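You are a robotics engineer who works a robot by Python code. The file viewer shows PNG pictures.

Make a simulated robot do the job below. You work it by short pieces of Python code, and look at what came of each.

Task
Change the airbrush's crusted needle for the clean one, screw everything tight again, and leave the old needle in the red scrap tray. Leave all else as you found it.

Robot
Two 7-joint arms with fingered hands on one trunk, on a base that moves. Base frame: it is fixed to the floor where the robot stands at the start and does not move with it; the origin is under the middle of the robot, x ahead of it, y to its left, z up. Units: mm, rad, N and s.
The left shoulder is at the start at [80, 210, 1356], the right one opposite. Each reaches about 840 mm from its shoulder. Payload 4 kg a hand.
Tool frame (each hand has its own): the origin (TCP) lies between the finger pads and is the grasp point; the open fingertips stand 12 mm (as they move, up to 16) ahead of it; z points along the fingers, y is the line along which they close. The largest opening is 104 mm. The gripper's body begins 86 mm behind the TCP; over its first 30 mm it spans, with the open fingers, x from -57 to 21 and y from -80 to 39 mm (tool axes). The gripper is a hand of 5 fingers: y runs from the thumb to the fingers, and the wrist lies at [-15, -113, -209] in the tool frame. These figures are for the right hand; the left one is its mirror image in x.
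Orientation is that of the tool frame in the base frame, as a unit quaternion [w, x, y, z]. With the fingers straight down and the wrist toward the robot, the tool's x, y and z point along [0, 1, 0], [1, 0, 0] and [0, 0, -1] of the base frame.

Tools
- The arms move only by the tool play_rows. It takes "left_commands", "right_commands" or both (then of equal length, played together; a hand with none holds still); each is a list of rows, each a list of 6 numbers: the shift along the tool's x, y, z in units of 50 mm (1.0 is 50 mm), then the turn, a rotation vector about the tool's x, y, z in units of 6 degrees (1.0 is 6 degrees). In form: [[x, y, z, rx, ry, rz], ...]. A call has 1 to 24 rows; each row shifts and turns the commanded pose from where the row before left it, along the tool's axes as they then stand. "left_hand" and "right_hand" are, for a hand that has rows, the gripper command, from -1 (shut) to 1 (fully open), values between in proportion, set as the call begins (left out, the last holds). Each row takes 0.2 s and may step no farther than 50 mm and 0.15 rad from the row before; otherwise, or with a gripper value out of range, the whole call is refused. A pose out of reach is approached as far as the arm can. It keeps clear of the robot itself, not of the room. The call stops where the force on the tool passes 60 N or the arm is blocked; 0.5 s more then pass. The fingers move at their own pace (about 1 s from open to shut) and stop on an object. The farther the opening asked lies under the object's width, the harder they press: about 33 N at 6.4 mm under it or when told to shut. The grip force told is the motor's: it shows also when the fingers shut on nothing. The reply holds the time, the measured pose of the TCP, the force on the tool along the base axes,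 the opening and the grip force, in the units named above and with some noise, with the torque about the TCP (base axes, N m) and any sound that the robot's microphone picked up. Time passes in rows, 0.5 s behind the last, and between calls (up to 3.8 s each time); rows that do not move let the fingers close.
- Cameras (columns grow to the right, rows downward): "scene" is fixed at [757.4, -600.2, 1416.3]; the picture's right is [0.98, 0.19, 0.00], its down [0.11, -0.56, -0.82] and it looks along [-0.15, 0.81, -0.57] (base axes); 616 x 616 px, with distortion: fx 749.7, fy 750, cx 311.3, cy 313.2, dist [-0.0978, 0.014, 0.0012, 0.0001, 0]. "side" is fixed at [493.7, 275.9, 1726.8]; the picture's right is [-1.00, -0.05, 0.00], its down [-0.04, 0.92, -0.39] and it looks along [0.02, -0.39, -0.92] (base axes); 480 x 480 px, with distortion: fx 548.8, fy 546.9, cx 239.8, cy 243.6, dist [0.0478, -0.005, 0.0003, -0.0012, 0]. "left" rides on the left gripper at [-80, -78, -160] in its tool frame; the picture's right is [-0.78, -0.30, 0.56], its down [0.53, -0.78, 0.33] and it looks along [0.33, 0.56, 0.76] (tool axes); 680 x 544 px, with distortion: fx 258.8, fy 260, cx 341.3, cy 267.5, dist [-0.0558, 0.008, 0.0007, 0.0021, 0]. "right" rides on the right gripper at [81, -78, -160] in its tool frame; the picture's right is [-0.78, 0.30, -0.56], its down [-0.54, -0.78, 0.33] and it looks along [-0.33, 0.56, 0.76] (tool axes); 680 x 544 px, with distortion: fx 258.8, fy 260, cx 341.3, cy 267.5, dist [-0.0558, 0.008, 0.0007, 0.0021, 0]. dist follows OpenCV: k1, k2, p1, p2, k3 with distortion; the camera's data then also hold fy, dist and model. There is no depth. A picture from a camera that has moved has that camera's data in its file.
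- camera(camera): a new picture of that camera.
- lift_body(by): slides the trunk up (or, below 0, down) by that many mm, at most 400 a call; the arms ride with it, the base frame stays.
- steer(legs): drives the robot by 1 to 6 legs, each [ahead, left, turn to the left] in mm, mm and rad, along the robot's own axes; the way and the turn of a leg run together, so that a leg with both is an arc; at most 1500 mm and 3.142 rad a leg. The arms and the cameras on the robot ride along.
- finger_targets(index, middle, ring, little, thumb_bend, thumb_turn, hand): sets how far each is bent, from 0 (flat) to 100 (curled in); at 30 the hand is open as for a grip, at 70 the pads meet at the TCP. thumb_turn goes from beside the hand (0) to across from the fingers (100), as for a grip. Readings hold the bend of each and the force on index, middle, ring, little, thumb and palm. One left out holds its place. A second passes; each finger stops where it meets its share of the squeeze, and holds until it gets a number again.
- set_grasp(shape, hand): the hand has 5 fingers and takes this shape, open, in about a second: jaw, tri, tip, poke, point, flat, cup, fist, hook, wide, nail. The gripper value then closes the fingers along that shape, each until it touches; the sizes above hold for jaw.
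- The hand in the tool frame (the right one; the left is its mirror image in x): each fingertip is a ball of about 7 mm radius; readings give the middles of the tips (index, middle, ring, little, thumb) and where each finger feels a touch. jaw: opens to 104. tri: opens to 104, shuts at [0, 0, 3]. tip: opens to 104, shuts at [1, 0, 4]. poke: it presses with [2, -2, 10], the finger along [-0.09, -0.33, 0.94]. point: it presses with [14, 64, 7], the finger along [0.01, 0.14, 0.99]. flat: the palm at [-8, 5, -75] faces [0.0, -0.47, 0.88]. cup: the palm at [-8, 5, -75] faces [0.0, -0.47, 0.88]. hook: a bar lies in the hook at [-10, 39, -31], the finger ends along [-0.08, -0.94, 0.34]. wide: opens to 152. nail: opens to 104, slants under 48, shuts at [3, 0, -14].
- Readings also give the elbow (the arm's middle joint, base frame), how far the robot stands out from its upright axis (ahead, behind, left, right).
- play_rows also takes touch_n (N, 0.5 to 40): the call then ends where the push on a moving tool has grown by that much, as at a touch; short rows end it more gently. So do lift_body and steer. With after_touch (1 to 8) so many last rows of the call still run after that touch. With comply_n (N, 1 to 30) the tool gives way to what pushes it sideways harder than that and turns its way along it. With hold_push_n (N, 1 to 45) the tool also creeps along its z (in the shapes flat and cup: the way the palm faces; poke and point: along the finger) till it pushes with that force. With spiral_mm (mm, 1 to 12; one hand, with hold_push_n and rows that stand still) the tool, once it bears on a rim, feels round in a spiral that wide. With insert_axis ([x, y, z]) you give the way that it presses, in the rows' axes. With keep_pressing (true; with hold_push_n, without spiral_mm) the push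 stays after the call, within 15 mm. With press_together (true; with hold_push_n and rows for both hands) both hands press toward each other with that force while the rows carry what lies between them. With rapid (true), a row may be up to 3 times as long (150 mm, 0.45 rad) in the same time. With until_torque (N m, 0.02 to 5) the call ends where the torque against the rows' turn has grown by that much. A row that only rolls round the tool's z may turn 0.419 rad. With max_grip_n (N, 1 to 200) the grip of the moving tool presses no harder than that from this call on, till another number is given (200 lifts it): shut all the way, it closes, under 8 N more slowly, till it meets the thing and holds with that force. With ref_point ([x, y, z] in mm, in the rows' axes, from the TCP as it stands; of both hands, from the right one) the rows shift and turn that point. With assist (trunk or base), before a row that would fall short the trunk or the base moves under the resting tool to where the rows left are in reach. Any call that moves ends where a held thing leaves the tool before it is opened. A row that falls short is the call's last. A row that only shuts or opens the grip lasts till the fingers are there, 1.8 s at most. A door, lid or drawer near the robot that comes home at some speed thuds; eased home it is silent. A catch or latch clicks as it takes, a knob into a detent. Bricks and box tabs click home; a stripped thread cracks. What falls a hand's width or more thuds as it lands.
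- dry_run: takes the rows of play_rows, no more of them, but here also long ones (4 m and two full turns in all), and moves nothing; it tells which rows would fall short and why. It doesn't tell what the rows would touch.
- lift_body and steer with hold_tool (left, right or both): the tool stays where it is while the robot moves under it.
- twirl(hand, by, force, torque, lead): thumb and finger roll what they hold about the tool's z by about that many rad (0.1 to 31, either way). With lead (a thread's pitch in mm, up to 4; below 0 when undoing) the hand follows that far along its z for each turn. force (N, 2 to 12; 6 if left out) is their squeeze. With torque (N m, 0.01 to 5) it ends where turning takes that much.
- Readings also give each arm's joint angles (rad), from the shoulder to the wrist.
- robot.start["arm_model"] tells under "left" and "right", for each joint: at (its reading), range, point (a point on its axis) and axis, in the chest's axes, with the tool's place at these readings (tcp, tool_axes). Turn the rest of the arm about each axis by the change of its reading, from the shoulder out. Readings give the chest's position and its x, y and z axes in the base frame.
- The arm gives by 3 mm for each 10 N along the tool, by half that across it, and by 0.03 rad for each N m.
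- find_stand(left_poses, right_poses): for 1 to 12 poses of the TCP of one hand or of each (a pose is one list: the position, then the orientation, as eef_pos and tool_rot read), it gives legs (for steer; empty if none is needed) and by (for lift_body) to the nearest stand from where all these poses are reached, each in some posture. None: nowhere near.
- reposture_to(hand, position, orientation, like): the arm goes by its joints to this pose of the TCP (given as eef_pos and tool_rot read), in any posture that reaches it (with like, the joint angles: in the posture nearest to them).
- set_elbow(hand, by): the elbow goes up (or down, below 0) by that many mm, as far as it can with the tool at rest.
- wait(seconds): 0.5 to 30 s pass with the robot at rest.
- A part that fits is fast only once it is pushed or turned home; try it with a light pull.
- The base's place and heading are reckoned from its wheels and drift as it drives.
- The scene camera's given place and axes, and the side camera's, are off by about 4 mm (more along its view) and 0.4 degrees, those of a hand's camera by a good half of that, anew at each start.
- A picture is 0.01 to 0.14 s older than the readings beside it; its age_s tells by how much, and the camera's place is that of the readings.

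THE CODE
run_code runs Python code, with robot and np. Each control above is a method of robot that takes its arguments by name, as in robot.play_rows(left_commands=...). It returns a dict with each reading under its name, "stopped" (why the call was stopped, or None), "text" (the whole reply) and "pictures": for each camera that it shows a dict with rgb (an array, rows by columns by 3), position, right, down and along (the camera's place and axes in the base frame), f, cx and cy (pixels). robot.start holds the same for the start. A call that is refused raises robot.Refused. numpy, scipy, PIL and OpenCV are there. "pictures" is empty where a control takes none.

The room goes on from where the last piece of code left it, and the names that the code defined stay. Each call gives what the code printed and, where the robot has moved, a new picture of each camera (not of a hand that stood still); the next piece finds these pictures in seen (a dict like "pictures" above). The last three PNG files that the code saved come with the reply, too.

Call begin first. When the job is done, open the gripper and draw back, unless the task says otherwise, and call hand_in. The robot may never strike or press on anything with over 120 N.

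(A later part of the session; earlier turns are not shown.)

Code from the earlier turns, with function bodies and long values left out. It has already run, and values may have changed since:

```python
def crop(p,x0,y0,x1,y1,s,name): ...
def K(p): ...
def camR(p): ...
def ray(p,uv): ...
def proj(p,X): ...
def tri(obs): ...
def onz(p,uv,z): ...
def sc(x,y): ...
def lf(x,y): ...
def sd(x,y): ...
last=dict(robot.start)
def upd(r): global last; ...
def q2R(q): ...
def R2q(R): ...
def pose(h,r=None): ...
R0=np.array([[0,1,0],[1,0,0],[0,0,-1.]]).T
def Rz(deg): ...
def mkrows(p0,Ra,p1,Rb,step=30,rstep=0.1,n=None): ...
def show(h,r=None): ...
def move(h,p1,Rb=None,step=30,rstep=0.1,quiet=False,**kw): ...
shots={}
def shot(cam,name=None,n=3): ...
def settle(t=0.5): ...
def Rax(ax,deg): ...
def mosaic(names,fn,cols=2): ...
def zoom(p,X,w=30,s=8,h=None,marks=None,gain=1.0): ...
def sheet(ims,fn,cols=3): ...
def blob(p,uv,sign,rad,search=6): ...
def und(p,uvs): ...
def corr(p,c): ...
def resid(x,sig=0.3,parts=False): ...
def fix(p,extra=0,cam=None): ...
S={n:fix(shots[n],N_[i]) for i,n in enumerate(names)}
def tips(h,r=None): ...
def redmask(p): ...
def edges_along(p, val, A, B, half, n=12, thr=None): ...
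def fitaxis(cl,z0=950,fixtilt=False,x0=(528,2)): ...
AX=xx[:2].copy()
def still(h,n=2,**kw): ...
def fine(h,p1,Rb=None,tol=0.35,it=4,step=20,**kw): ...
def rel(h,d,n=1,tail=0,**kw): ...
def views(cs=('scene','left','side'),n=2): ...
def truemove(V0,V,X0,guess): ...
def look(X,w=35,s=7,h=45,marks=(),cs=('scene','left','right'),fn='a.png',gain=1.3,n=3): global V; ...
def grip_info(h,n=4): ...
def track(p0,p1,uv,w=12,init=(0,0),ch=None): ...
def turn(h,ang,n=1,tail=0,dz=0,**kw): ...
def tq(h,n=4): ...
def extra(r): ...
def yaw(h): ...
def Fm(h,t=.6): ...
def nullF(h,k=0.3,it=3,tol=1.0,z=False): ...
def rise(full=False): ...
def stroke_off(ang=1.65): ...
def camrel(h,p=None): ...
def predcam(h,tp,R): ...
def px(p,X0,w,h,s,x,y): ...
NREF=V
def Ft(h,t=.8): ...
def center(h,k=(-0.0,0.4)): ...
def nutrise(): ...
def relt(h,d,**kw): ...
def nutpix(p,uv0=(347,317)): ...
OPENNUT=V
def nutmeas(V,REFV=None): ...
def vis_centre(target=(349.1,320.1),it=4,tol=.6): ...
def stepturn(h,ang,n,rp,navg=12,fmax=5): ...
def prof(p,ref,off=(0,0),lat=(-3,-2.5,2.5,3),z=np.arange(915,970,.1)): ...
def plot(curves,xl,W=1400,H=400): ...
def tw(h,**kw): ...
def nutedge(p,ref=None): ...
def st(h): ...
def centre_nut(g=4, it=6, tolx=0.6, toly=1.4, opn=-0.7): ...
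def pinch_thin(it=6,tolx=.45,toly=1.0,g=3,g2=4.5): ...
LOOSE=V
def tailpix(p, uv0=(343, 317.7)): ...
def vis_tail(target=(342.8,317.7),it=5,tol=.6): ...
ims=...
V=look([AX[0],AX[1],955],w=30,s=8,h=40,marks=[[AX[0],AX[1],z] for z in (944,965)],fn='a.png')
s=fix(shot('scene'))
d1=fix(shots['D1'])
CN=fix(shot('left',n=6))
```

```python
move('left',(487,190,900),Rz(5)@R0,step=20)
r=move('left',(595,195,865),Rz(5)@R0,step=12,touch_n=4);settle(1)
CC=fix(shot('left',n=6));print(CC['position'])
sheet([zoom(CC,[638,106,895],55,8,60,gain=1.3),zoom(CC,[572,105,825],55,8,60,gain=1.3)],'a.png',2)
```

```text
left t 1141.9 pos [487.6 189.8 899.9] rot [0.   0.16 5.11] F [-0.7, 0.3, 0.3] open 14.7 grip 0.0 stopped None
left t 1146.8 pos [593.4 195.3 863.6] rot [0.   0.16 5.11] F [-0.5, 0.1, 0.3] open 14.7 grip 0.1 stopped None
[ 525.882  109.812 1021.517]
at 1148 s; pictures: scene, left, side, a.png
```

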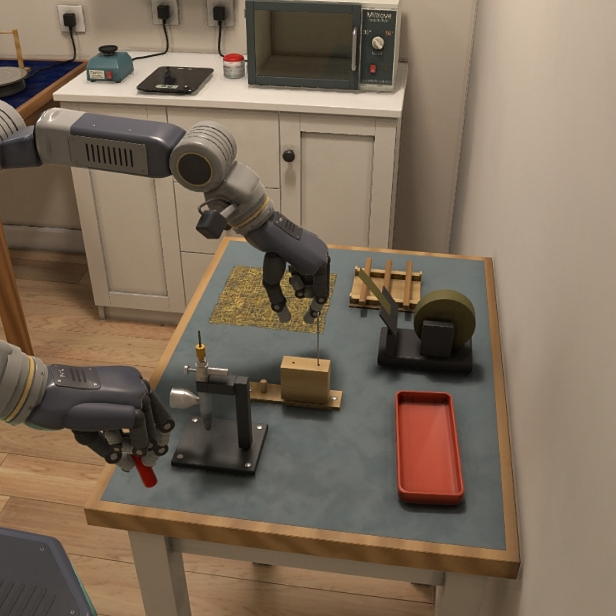

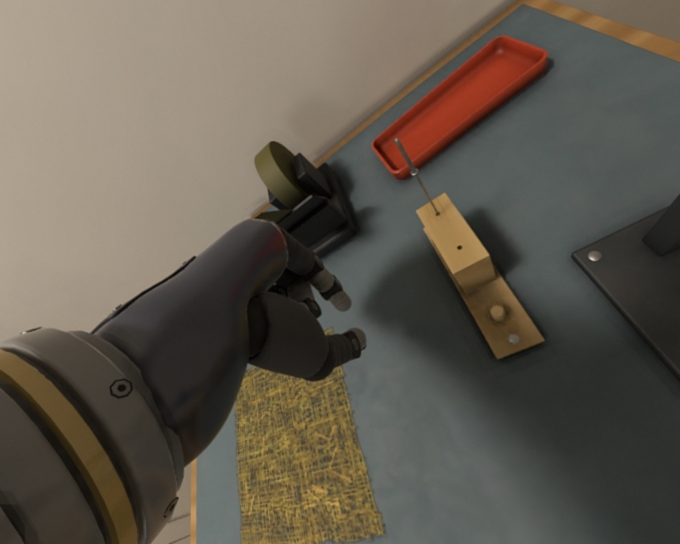

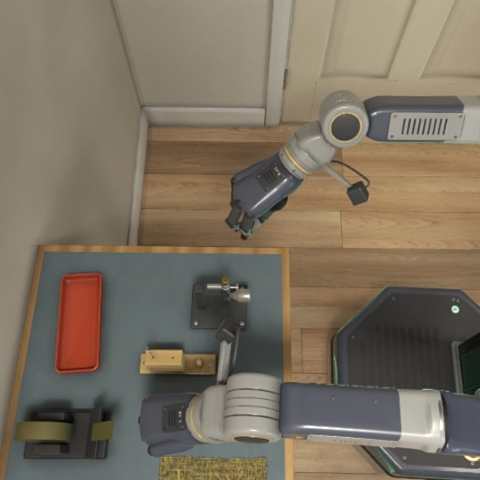

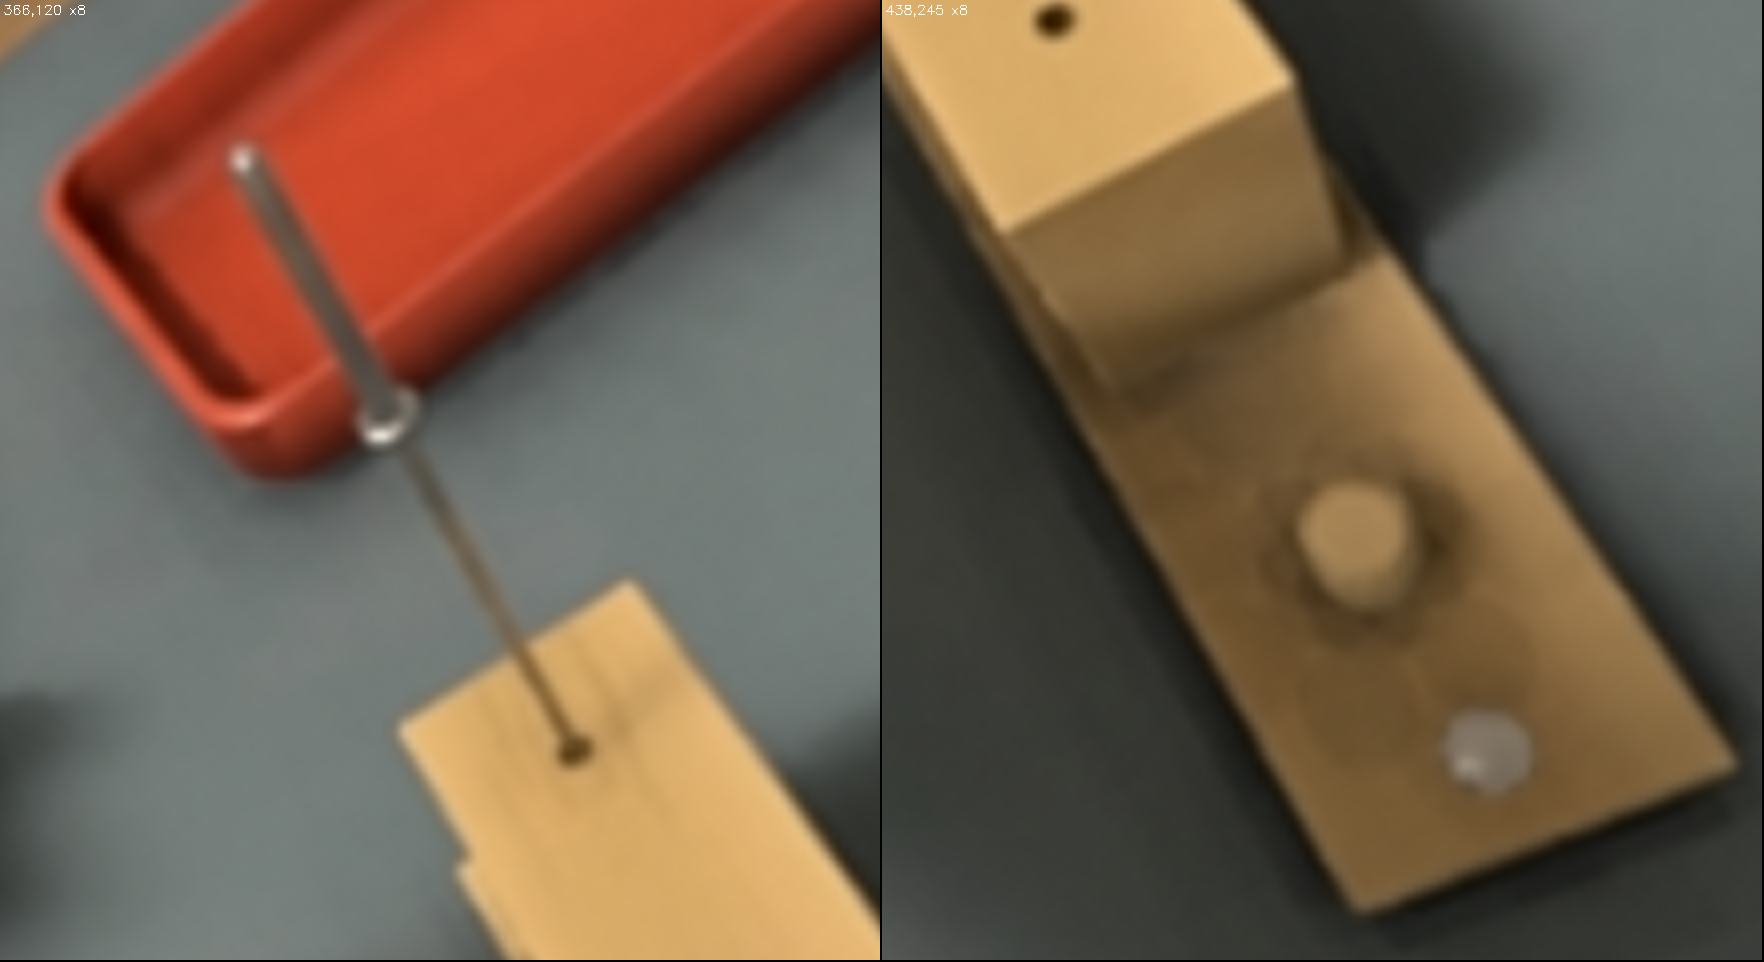

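```python
move('left',(560,190,1010),Rz(-20)@R0,step=20)
move('left',(530,3,1005),Rz(-60)@R0,step=20,left_hand=-0.65,max_grip_n=200);settle()
move('left',(530,3,942.5),Rz(-60)@R0,step=8,touch_n=3);settle();show('left')
vis_centre((349.5,320.3),tol=.7)
def nutrise_r(p=None,g=None):
    p=p or fix(shot('right',n=3));a=NREF[2]
    d=proj(a,[AX[0],AX[1],945])-proj(a,[AX[0],AX[1],944]);g=nutrise_r.g if g is None else g
    tb=track(a,p,proj(a,[AX[0]-20,AX[1],905]),10)
    tn=track(a,p,proj(a,[AX[0],AX[1],938])+[1.5,1.2],8,tb+g*d,ch=(1,0,-1.5))
    nutrise_r.g=float((tn-tb)@d/(d@d));return round(nutrise_r.g,2)
nutrise_r.g=.7
print('rise',nutrise_r())
for i in range(3):
    r=tw('left',by=-4,force=7);still('left',3,left_hand=-0.65);print('rise',nutrise_r(),nutpix(shot('left',n=1)))
V=look([AX[0],AX[1],945],w=30,s=8,h=40,marks=[[AX[0],AX[1],z] for z in (944,965)],fn='a.png');
```

```text
left t 1149.9 pos [ 562.4  192.9 1010.4] rot [ -0.08  -0.08 -20.52] F [-0.5, -0.3, 0.7] open 14.7 grip 0.1 stopped None
left t 1152.5 pos [ 529.5    0.3 1005.4] rot [ -0.08   0.25 -60.09] F [0.0, 0.7, 0.1] open 18.3 grip 0.0 stopped None
left t 1155.9 pos [531.7   3.6 942.6] rot [ -0.08   0.25 -59.87] F [0.2, 0.5, 0.4] open 18.3 grip 0.1 stopped None
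left t 1156.4 pos [531.7   3.6 942.6] rot [ -0.08   0.08 -59.87] F [0.9, 0.0, -0.2] open 18.3 grip 0.0 stopped None
 vis [351.8  320.83] [-1.67 -1.32] [531.7   3.6 942.6]
 vis [348.85 319.96] [0.42 0.5 ] [530.1   3.1 942.2]
rise 0.31
{'by': -4, 'force': 7} t 1170.6 [530.    3.2 942.1] yaw -59.9 open 9.9 ff [0.0, 0.0, 0.1, 0.0, 0.0, 0.0] ['fingers rolled: -4.084', 'strokes: 5']
rise 0.46 [349.553 320.034]
{'by': -4, 'force': 7} t 1185.0 [530.1   3.2 942.1] yaw -59.9 open 11.0 ff [0.0, 0.0, 0.0, 0.0, 0.1, 0.0] ['fingers rolled: -4.102', 'strokes: 5']
rise 0.72 [349.382 320.05 ]
{'by': -4, 'force': 7} t 1199.1 [530.1   3.2 942.1] yaw -59.9 open 10.0 ff [0.0, 0.0, 0.0, 0.1, 0.0, 0.1] ['fingers rolled: -4.067', 'strokes: 5']
rise 1.45 [349.208 319.949]
at 1200 s; pictures: scene, left, side, a.png
```

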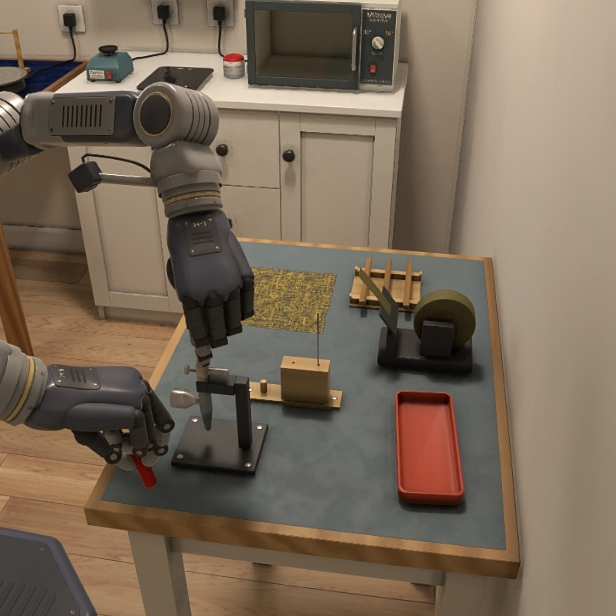

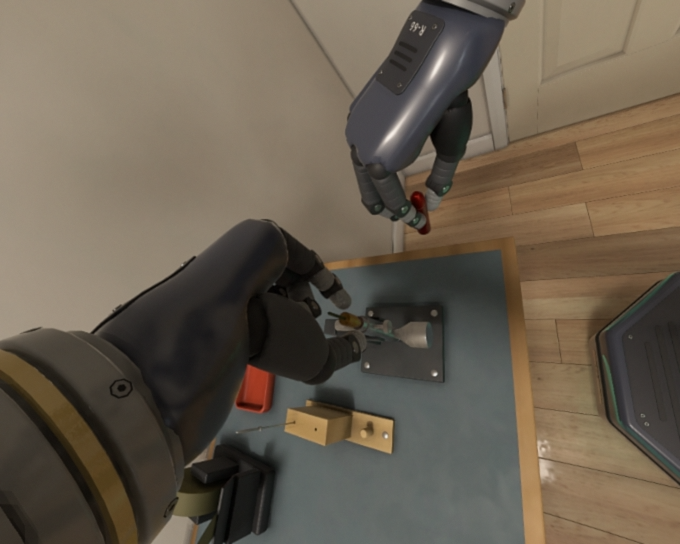

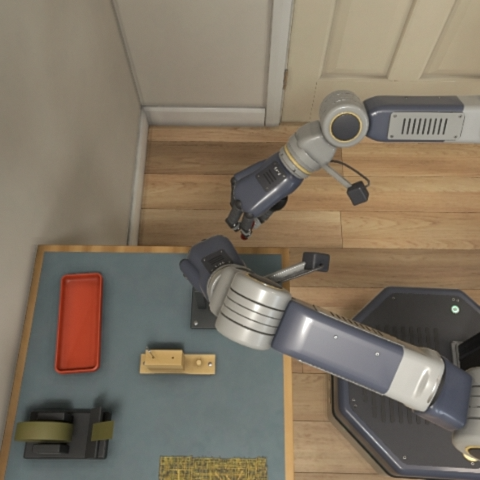

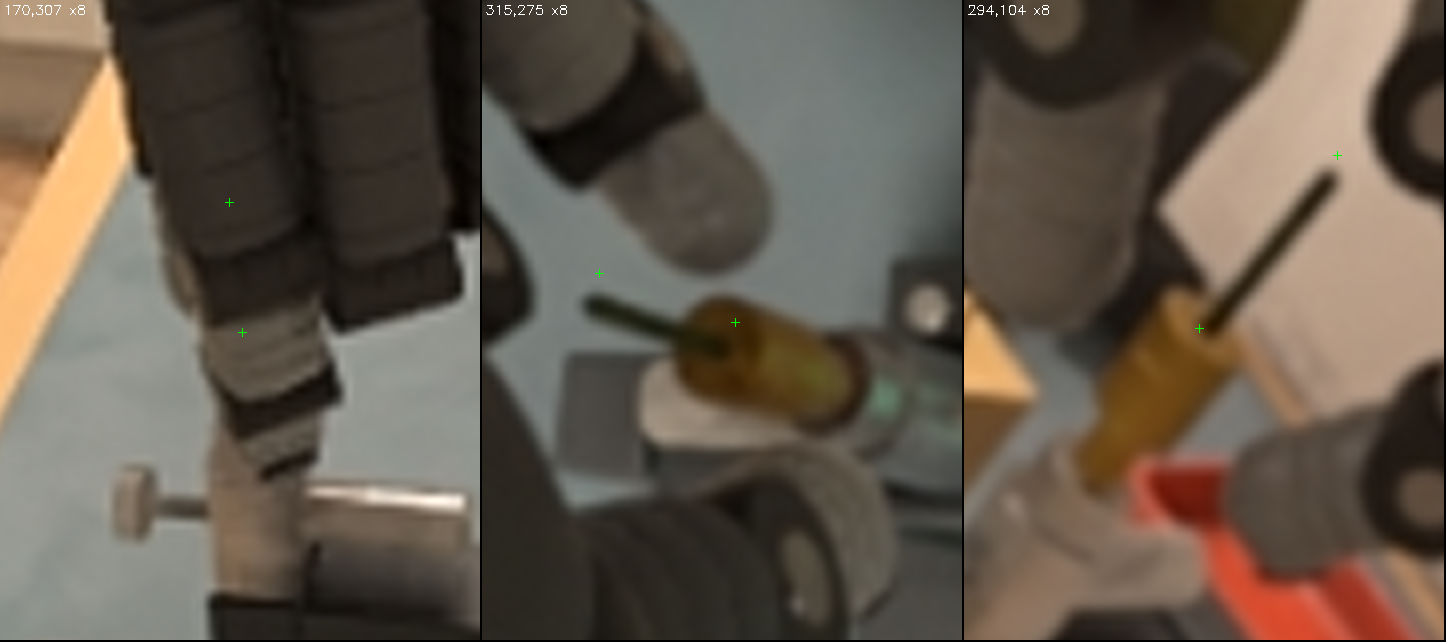

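```python
def exposed(p=None):
    # length of the dark tail above the nut, right camera
    p=p or fix(shot('right',n=3));a=NREF[2]
    tb=track(a,p,proj(a,[AX[0]-20,AX[1],905]),10)
    best=None
    z=np.arange(935,975,.1)
    zz,f=prof(p,a,tb+np.array([1.5,1.2]),lat=(-.3,.3),z=z)
    R_=f[0];lo=np.median(R_[(z>955)&(z<962)]);nut=np.median(R_[(z>938)&(z<942)])
    i=np.where((z>940)&(R_<(lo+nut)/2))[0][0]
    return round(float(z[i]),2)
print([exposed(p) for p in (NREF[2],OPENNUT[2],LOOSE[2],V[2])])
for k in range(5):
    r=tw('left',by=-4,force=7);still('left',3,left_hand=-0.65);e0=exposed();print('hole z',e0)
    vis_centre((349.3,320.2),tol=.8)
    centre_nut(tolx=.7,toly=1.6)
    rel('left',(0,0,3));f=Ft('left');e1=exposed();print('pull',f,e1)
    if abs(f[2])<.7: print('off?');break
    still('left',4,left_hand=-0.7,max_grip_n=4);rel('left',(0,0,-2.6));still('left',1,max_grip_n=200)
V=look([AX[0],AX[1],945],w=30,s=8,h=40,marks=[[AX[0],AX[1],z] for z in (944,965)],fn='a.png');
```

```text
[944.4, 944.1, 945.2, 946.1]
{'by': -4, 'force': 7} t 1213.3 [530.    3.2 942.1] yaw -59.9 open 11.1 ff [0.1, 0.0, 0.0, 0.1, 0.0, 0.0] ['fingers rolled: -4.276', 'strokes: 5']
hole z 946.2
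 vis [349.6  319.82] [-0.34  0.14] [530.1   3.2 942.2]
 pix [349.55 319.82] F [0.42 1.4  0.05] ff 4.3 3.1 touch ([-1.5, 3.6, 4.0], [-0.3, -6.7, 3.0]) [530.5   3.1 942.2]
pull [0.155 0.911 0.679] 948.0
off?
at 1219 s; pictures: scene, left, side, a.png
```

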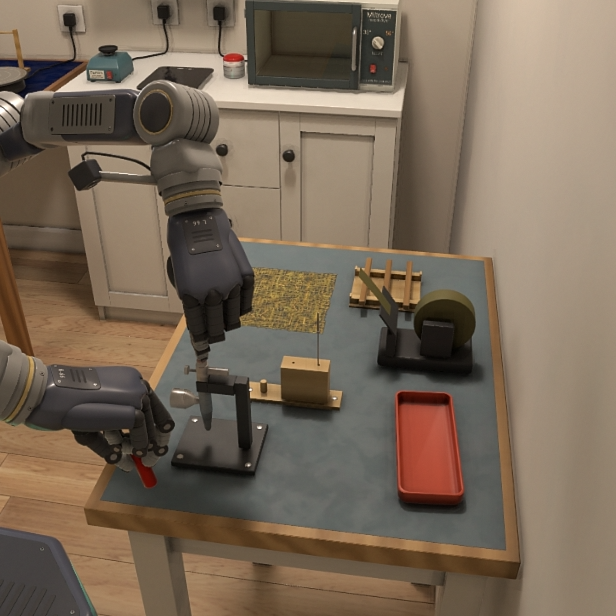

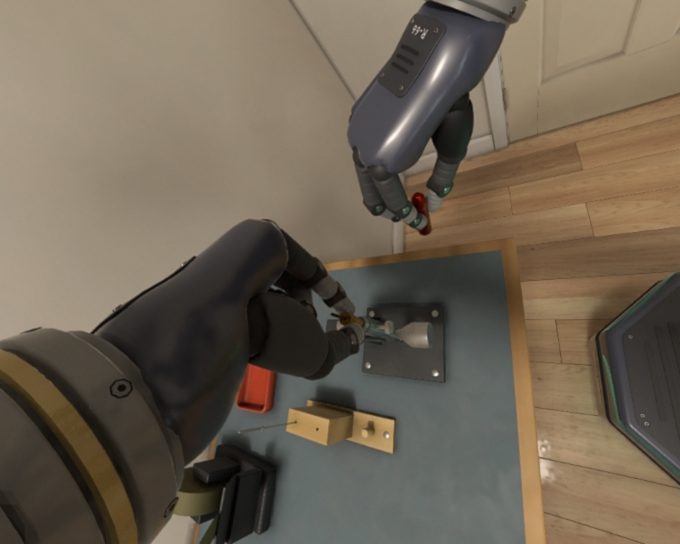

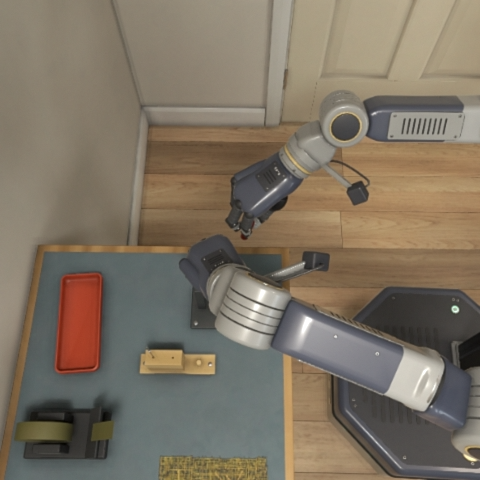

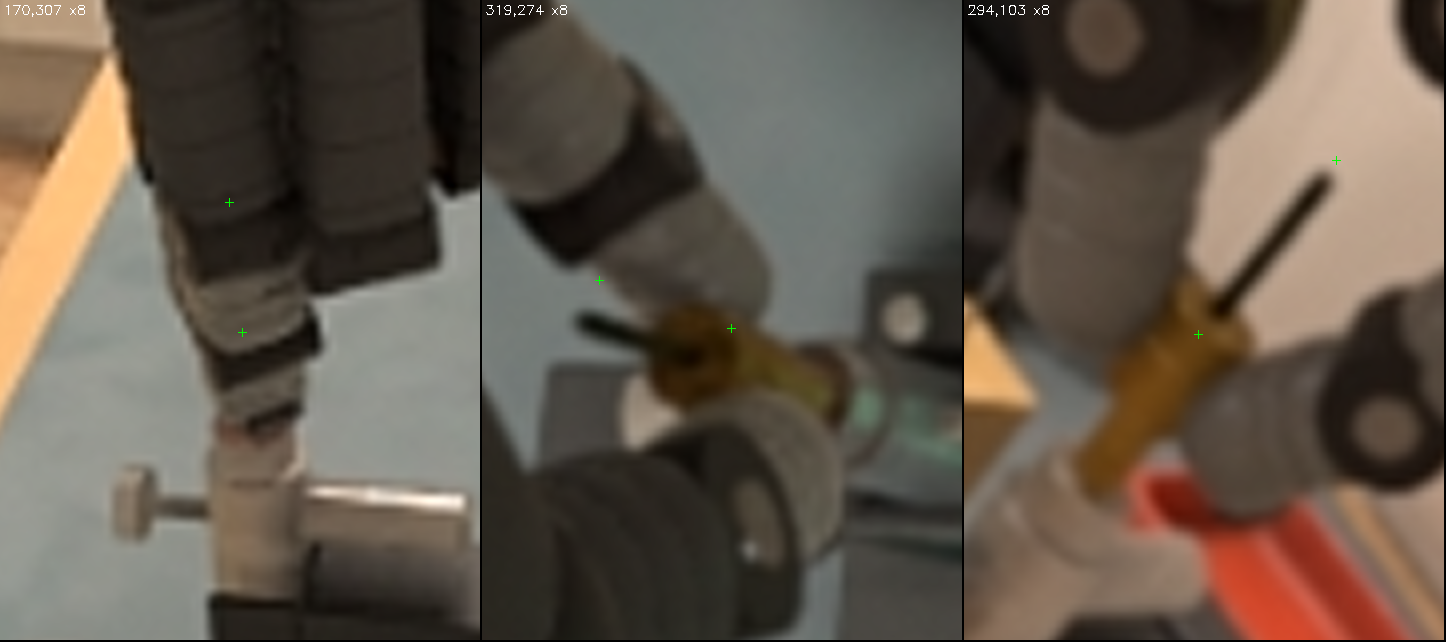

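```python
rel('left',(0,0,-1.6));still('left',5,left_hand=-0.68,max_grip_n=3);print(exposed())
rel('left',(0,0,3.0),tail=2);show('left')
vis_centre((349.3+.72*3.2,320.2+.25*3.2),tol=.6)
centre_nut(g=3.5,tolx=.5,toly=1.0)
NG=views(('scene','left','right'),3);show('left')
ims=[]
for i in range(5):
    r=rel('left',(0,0,8),n=4);f=Ft('left');print(pose('left')[0],f,last['left_finger forces'],extra(r))
    V=views(('left','right'),2);ims+=[zoom(c,[AX[0],AX[1],960],25,7,38,gain=1.5) for c in V]
    if np.linalg.norm(f)>2.2: break
sheet(ims[0::2]+ims[1::2],'a.png',len(ims)//2)
```

```text
946.2
left t 1222.5 pos [528.3   4.2 947.1] rot [ -0.08   0.08 -59.87] F [0.0, 0.4, 0.5] open 14.2 grip 0.1 stopped None
 vis [351.04 319.55] [0.06 1.25] [528.3   4.2 947.1]
 vis [350.79 322.34] [ 1.01 -0.6 ] [529.7   2.4 945.9]
 vis [352.07 321.6 ] [-0.21 -0.61] [529.1   2.9 945.8]
 vis [351.83 321.49] [-0.04 -0.43] [529.    2.9 945.7]
 pix [351.92 321.53] F [-0.18 -0.8  -0.11] ff 4.5 5.2 touch ([-1.1, 4.5, 3.1], [-0.1, -4.8, 3.8]) [528.9   3.1 945.8]
left t 1228.0 pos [528.9   3.1 945.8] rot [ -0.08   0.08 -59.87] F [-0.8, 0.9, -0.1] open 1.3 grip 3.3 stopped None
[529.5   3.2 952.9] [ 0.008 -0.134 -0.04 ] [4.6, 0.0, 0.1, 0.1, 4.6, 0.0] []
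[529.8   3.2 960.9] [-0.238 -0.126  0.261] [4.7, 0.0, 0.1, 0.1, 4.8, 0.0] []
[529.2   3.9 970.2] [-0.087  0.389 -0.25 ] [4.8, 0.0, 0.0, 0.1, 4.9, 0.0] []
[529.8   3.8 978.8] [ 0.    -0.081 -0.14 ] [4.9, 0.0, 0.0, 0.0, 4.7, 0.0] []
[529.9   1.6 986.4] [ 0.017 -0.129  0.07 ] [4.9, 0.0, 0.0, 0.0, 4.8, 0.1] []
at 1238 s; pictures: scene, left, side, a.png
```

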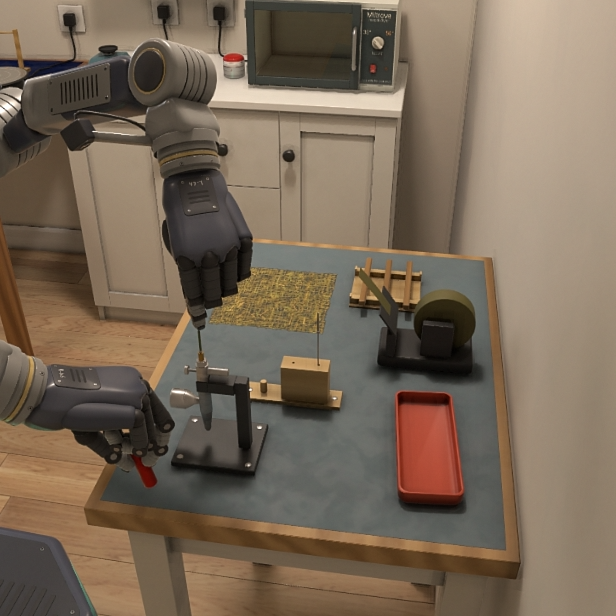

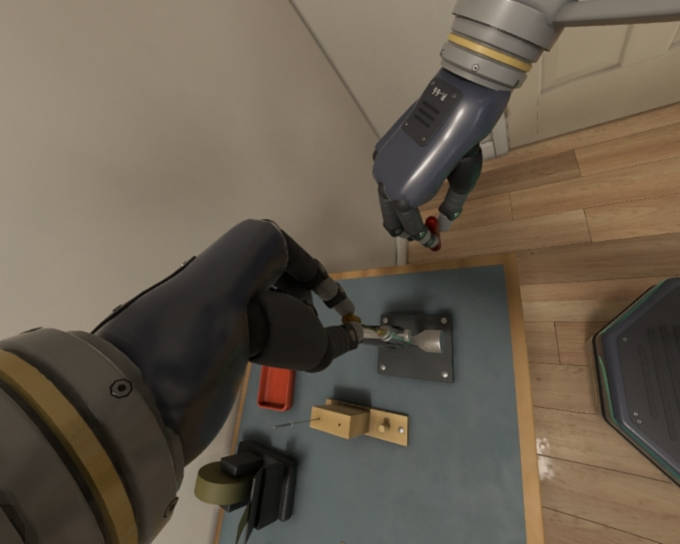

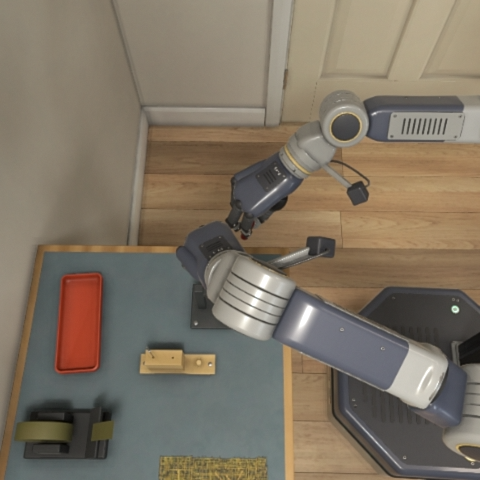

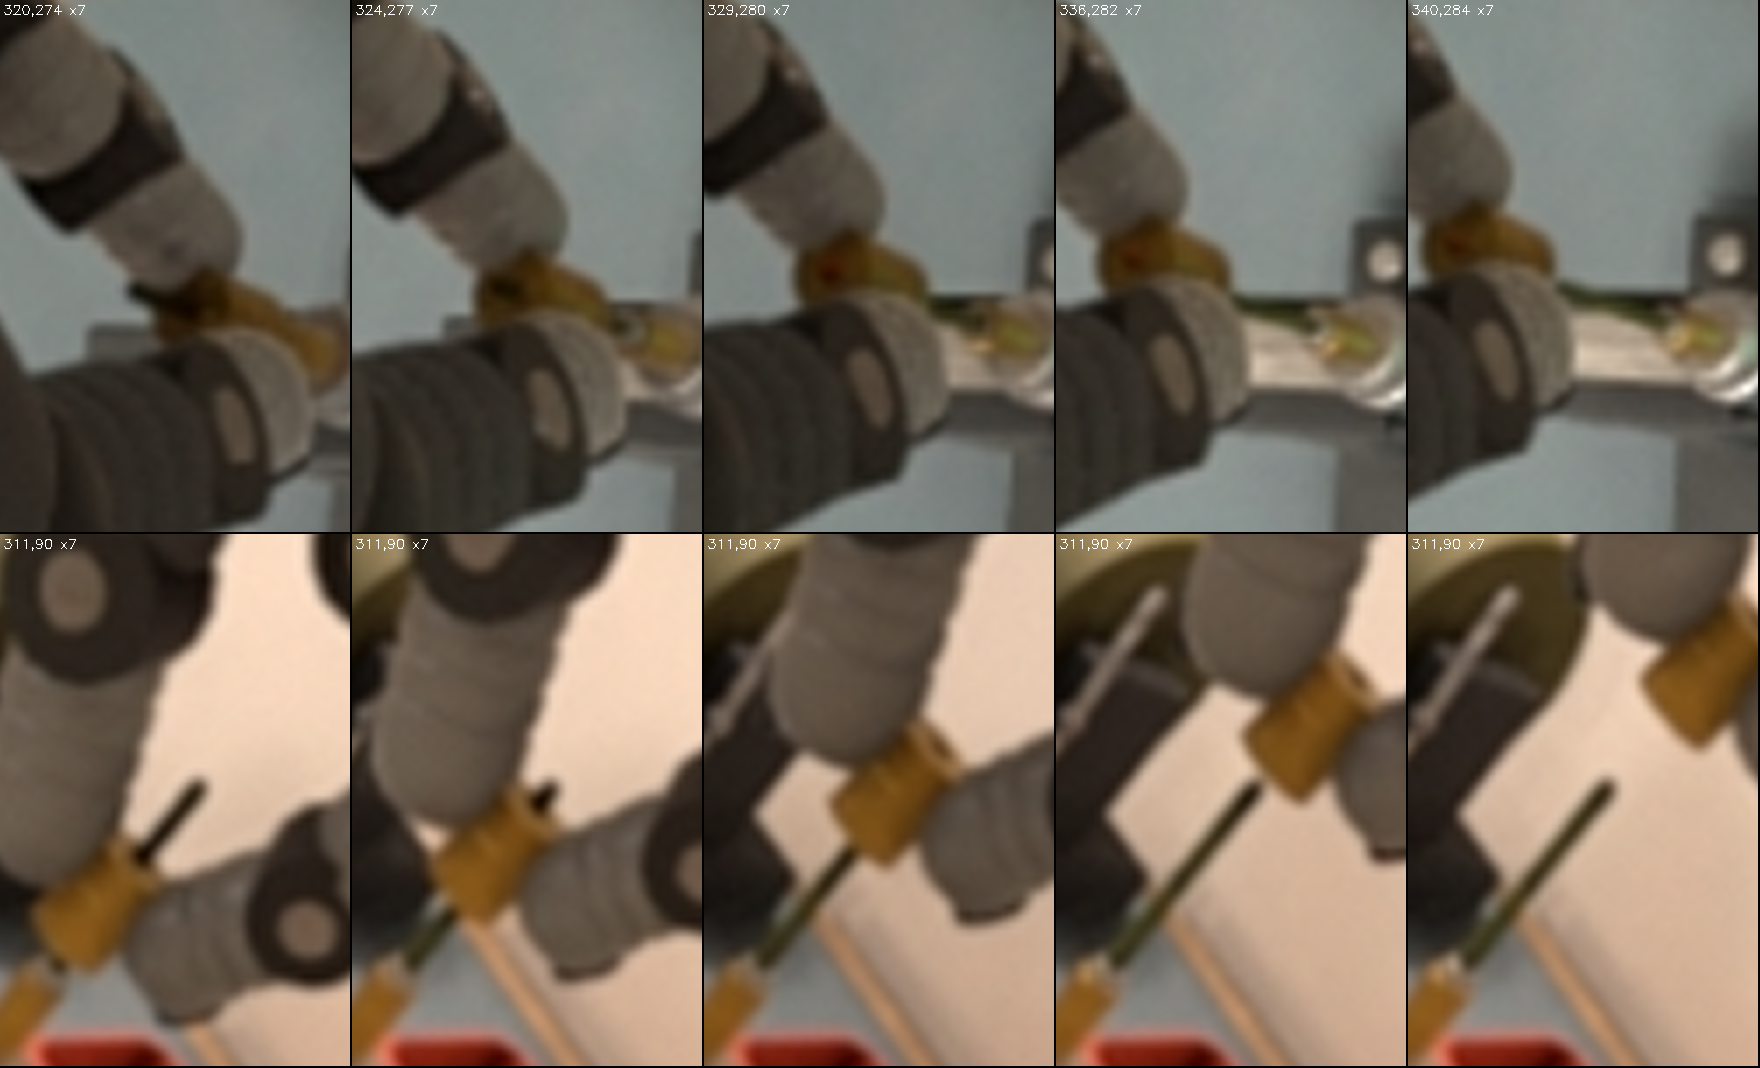

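```python
NUTHELD=fix(shot('left',n=4));NUTHELD_R=fix(shot('right',n=4))
RN=Rz(-60)@R0
move('left',(492,135,990),RN,step=12)
move('left',(492,135,824),RN,step=12,touch_n=2.5);settle();show('left')
for i in range(14):
    rel('left',(0,0,-1.5 if i<5 else -1.0));f=Fm('left',.8);print(pose('left')[0],f)
    if f[2]>0.7: break
V=look(pose('left')[0]-[0,0,5],w=25,s=9,h=30,fn='a.png');
```

```text
left t 1240.4 pos [491.1 139.4 991.2] rot [ -0.08   0.08 -59.87] F [0.0, 0.1, -0.6] open 0.2 grip 3.8 stopped None
left t 1247.6 pos [493.  131.5 824.2] rot [  0.25  -0.08 -59.87] F [0.5, -0.2, -0.1] open 0.2 grip 3.9 stopped None
left t 1248.1 pos [492.9 131.5 824.2] rot [  0.34  -0.17 -59.87] F [0.4, -0.5, -1.4] open 0.2 grip 3.4 stopped None
[490.8 132.3 823.2] [-0.07  0.17 -0.05]
[492.1 130.4 820.2] [-0.22  0.13 -0.09]
[491.5 132.9 819.3] [-0.34  0.26 -0.13]
[491.6 132.9 817.7] [-0.33  0.19 -0.26]
[492.8 133.1 815.8] [-0.12  0.13 -0.03]
[492.7 134.1 815.2] [ 0.01  0.14 -0.13]
[493.5 133.4 814.9] [-0.06  0.03  0.02]
[494.1 133.2 814.2] [-0.02 -0.43 -0.14]
[494.  133.1 813.8] [0.13 0.6  0.31]
[492.8 134.  813.8] [ 0.   -0.6   2.83]
at 1261 s; pictures: scene, left, side, a.png
```

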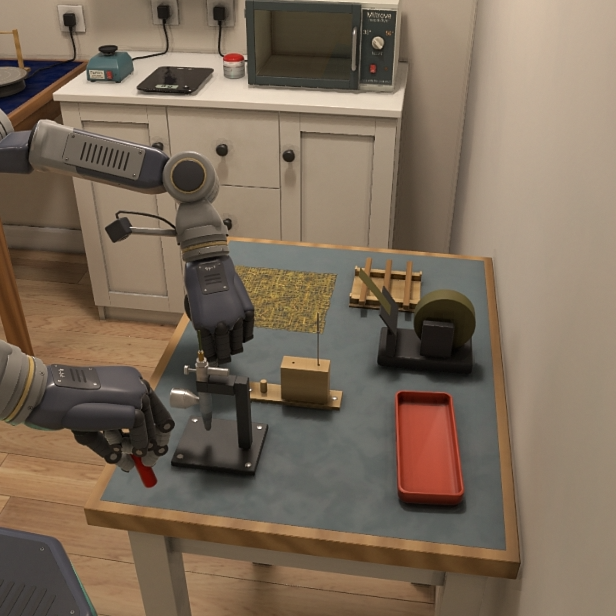

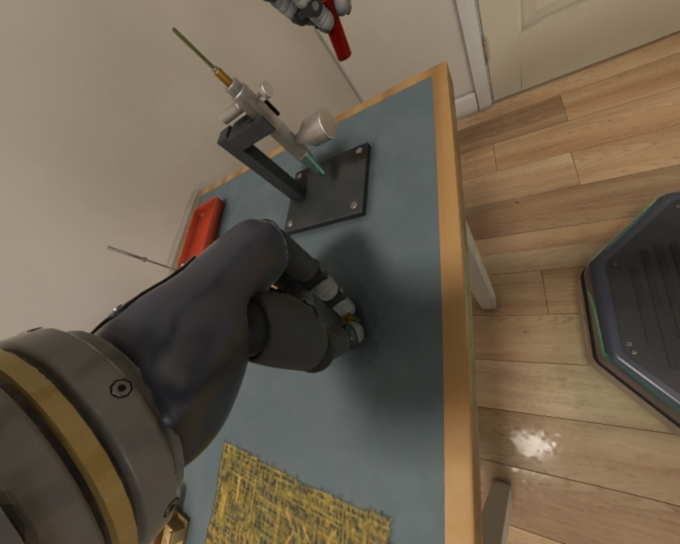

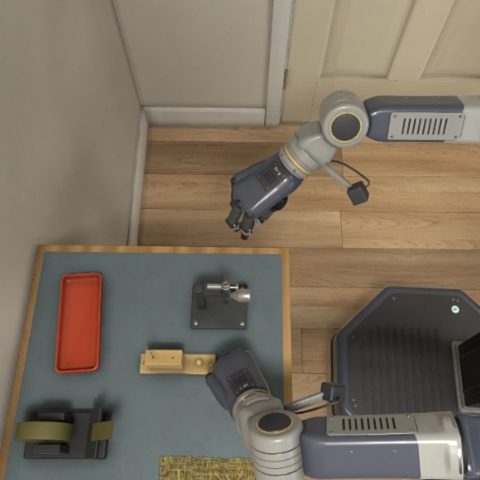

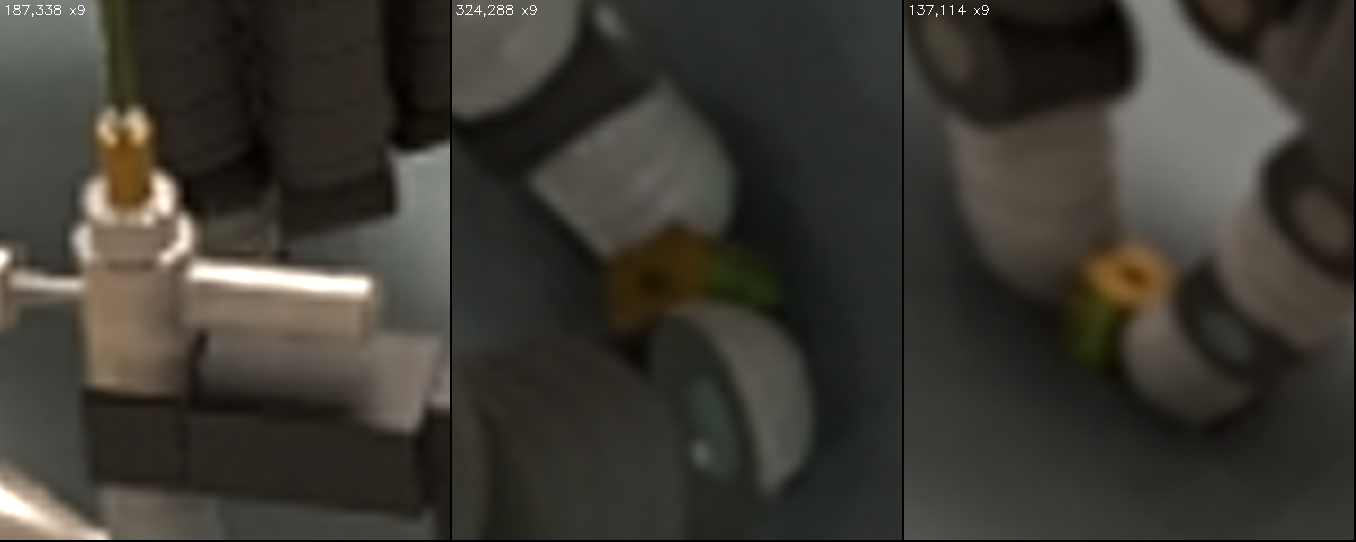

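```python
PARK=pose('left')[0].copy()
still('left',6,left_hand=-0.8,max_grip_n=3.5);still('left',6,left_hand=-0.65);print(Fm('left'),extra(last));show('left')
PARKV=look(PARK-[0,0,5],w=25,s=9,h=30,fn='a.png');print(nutpix(PARKV[1]))
move('left',PARK+[0,0,60],RN,step=10)
V=look(PARK-[0,0,5],w=25,s=9,h=30,fn='b.png');
```

```text
[-0.23  0.    0.45] []
left t 1265.6 pos [492.8 133.2 811.1] rot [  0.17  -0.17 -60.45] F [0.0, 0.5, -0.3] open 18.6 grip 0.1 stopped None
[347.775 319.341]
left t 1267.3 pos [492.4 134.8 874.3] rot [  0.25  -0.08 -59.87] F [-0.2, 0.7, -0.4] open 17.2 grip 0.2 stopped None
at 1267 s; pictures: scene, left, side, a.png, b.png
```

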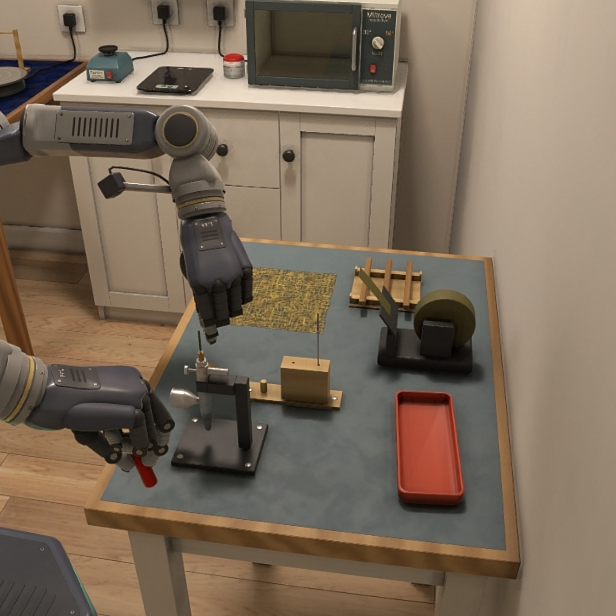

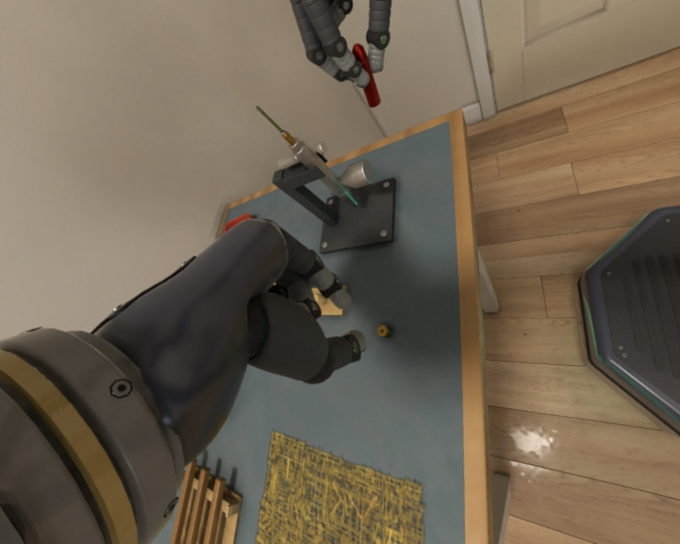

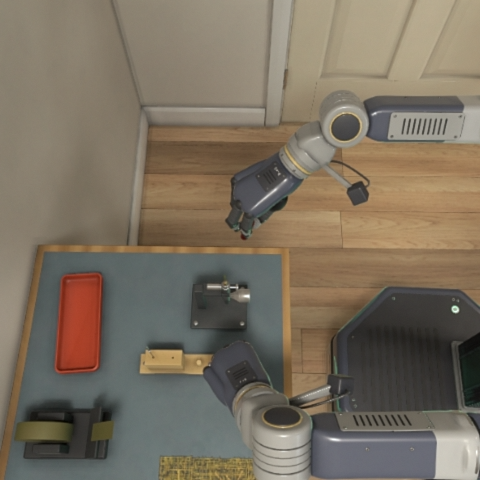

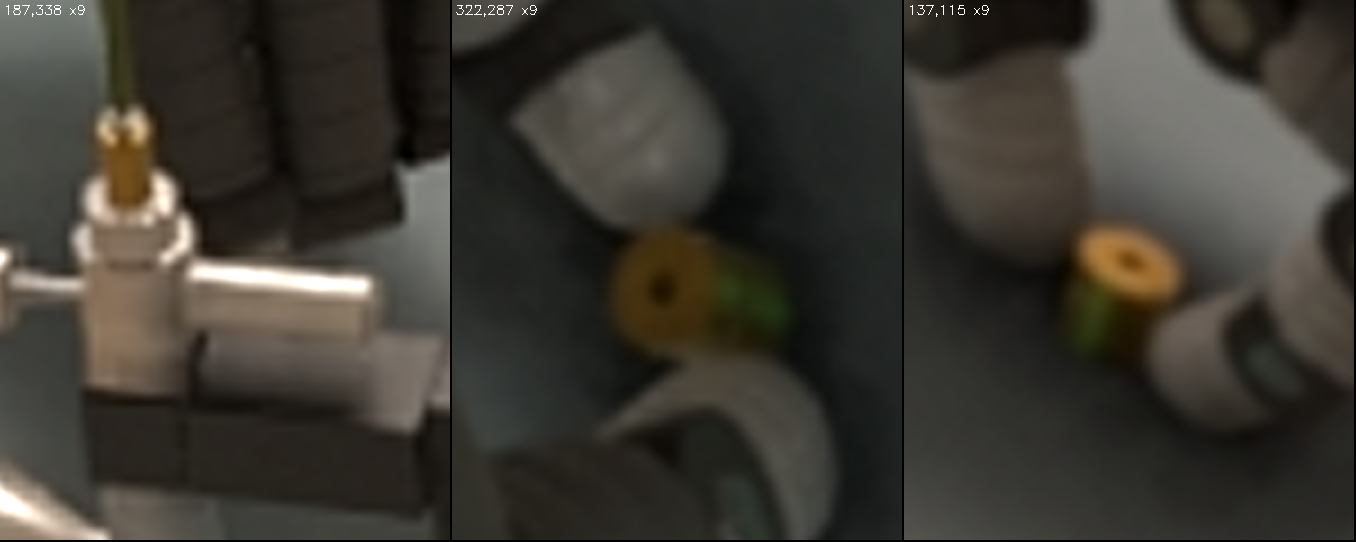

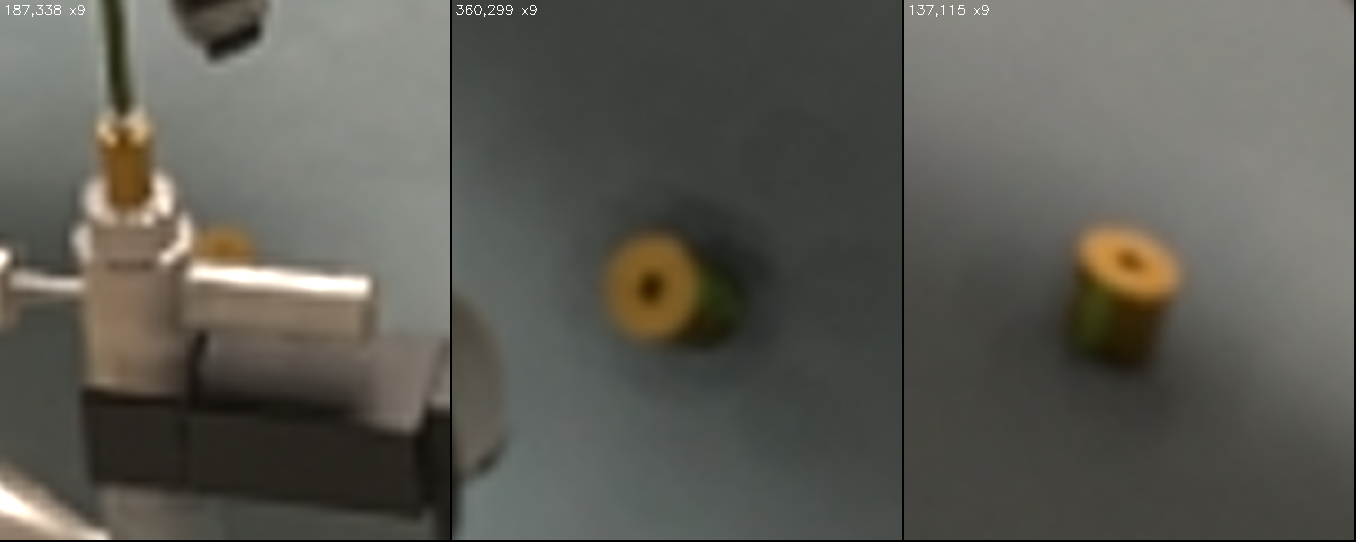

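```python
move('left',(520,150,1010),RN,step=20);settle(1)
SEAT=views(('scene','left','right'),6)
sheet([zoom(c,[AX[0],AX[1],945],25,10,38,gain=1.4,marks=[[AX[0],AX[1],z] for z in (920,930,940,950,960)]) for c in SEAT],'b.png',3)
move('left',(530,3,1005),RN,step=20);settle()
move('left',(530,3,959.5),RN,step=8,touch_n=3);settle();show('left')
vis_tail()
still('left',8,left_hand=-0.85,max_grip_n=3)
pinch_thin(tolx=.5)
V=look([AX[0],AX[1],955],w=30,s=8,h=40,fn='a.png');OLDGRIP=V
```

```text
left t 1269.1 pos [ 523.8  149.  1009.5] rot [ -0.17   0.34 -59.87] F [-1.0, 0.4, 0.9] open 17.2 grip 0.1 stopped None
left t 1272.3 pos [ 527.3    2.7 1005.9] rot [ -0.17  -0.17 -59.87] F [0.9, -0.2, -0.2] open 17.2 grip 0.1 stopped None
left t 1275.1 pos [528.6   4.4 959.7] rot [  0.17   0.17 -60.45] F [0.6, 0.1, -0.4] open 17.2 grip 0.0 stopped None
left t 1275.6 pos [528.6   4.5 959.7] rot [  0.08   0.25 -60.45] F [-1.2, -0.1, -0.3] open 17.2 grip 0.1 stopped None
 vis [342.79 316.78] [-0.24  0.65] [528.6   4.5 959.7]
 vis [343.05 319.09] [ 0.18 -1.07] [530.1   2.1 960.2]
 vis [342.78 318.05] [ 0.11 -0.23] [529.6   2.1 961. ]
 F [ 0.07 -0.19 -0.07] ff 3.1 3.2 touch ([-1.3, 1.2, 3.9], [-0.4, -1.7, 3.3]) [529.5   2.  961. ]
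at 1284 s; pictures: scene, left, side, b.png, a.png
```

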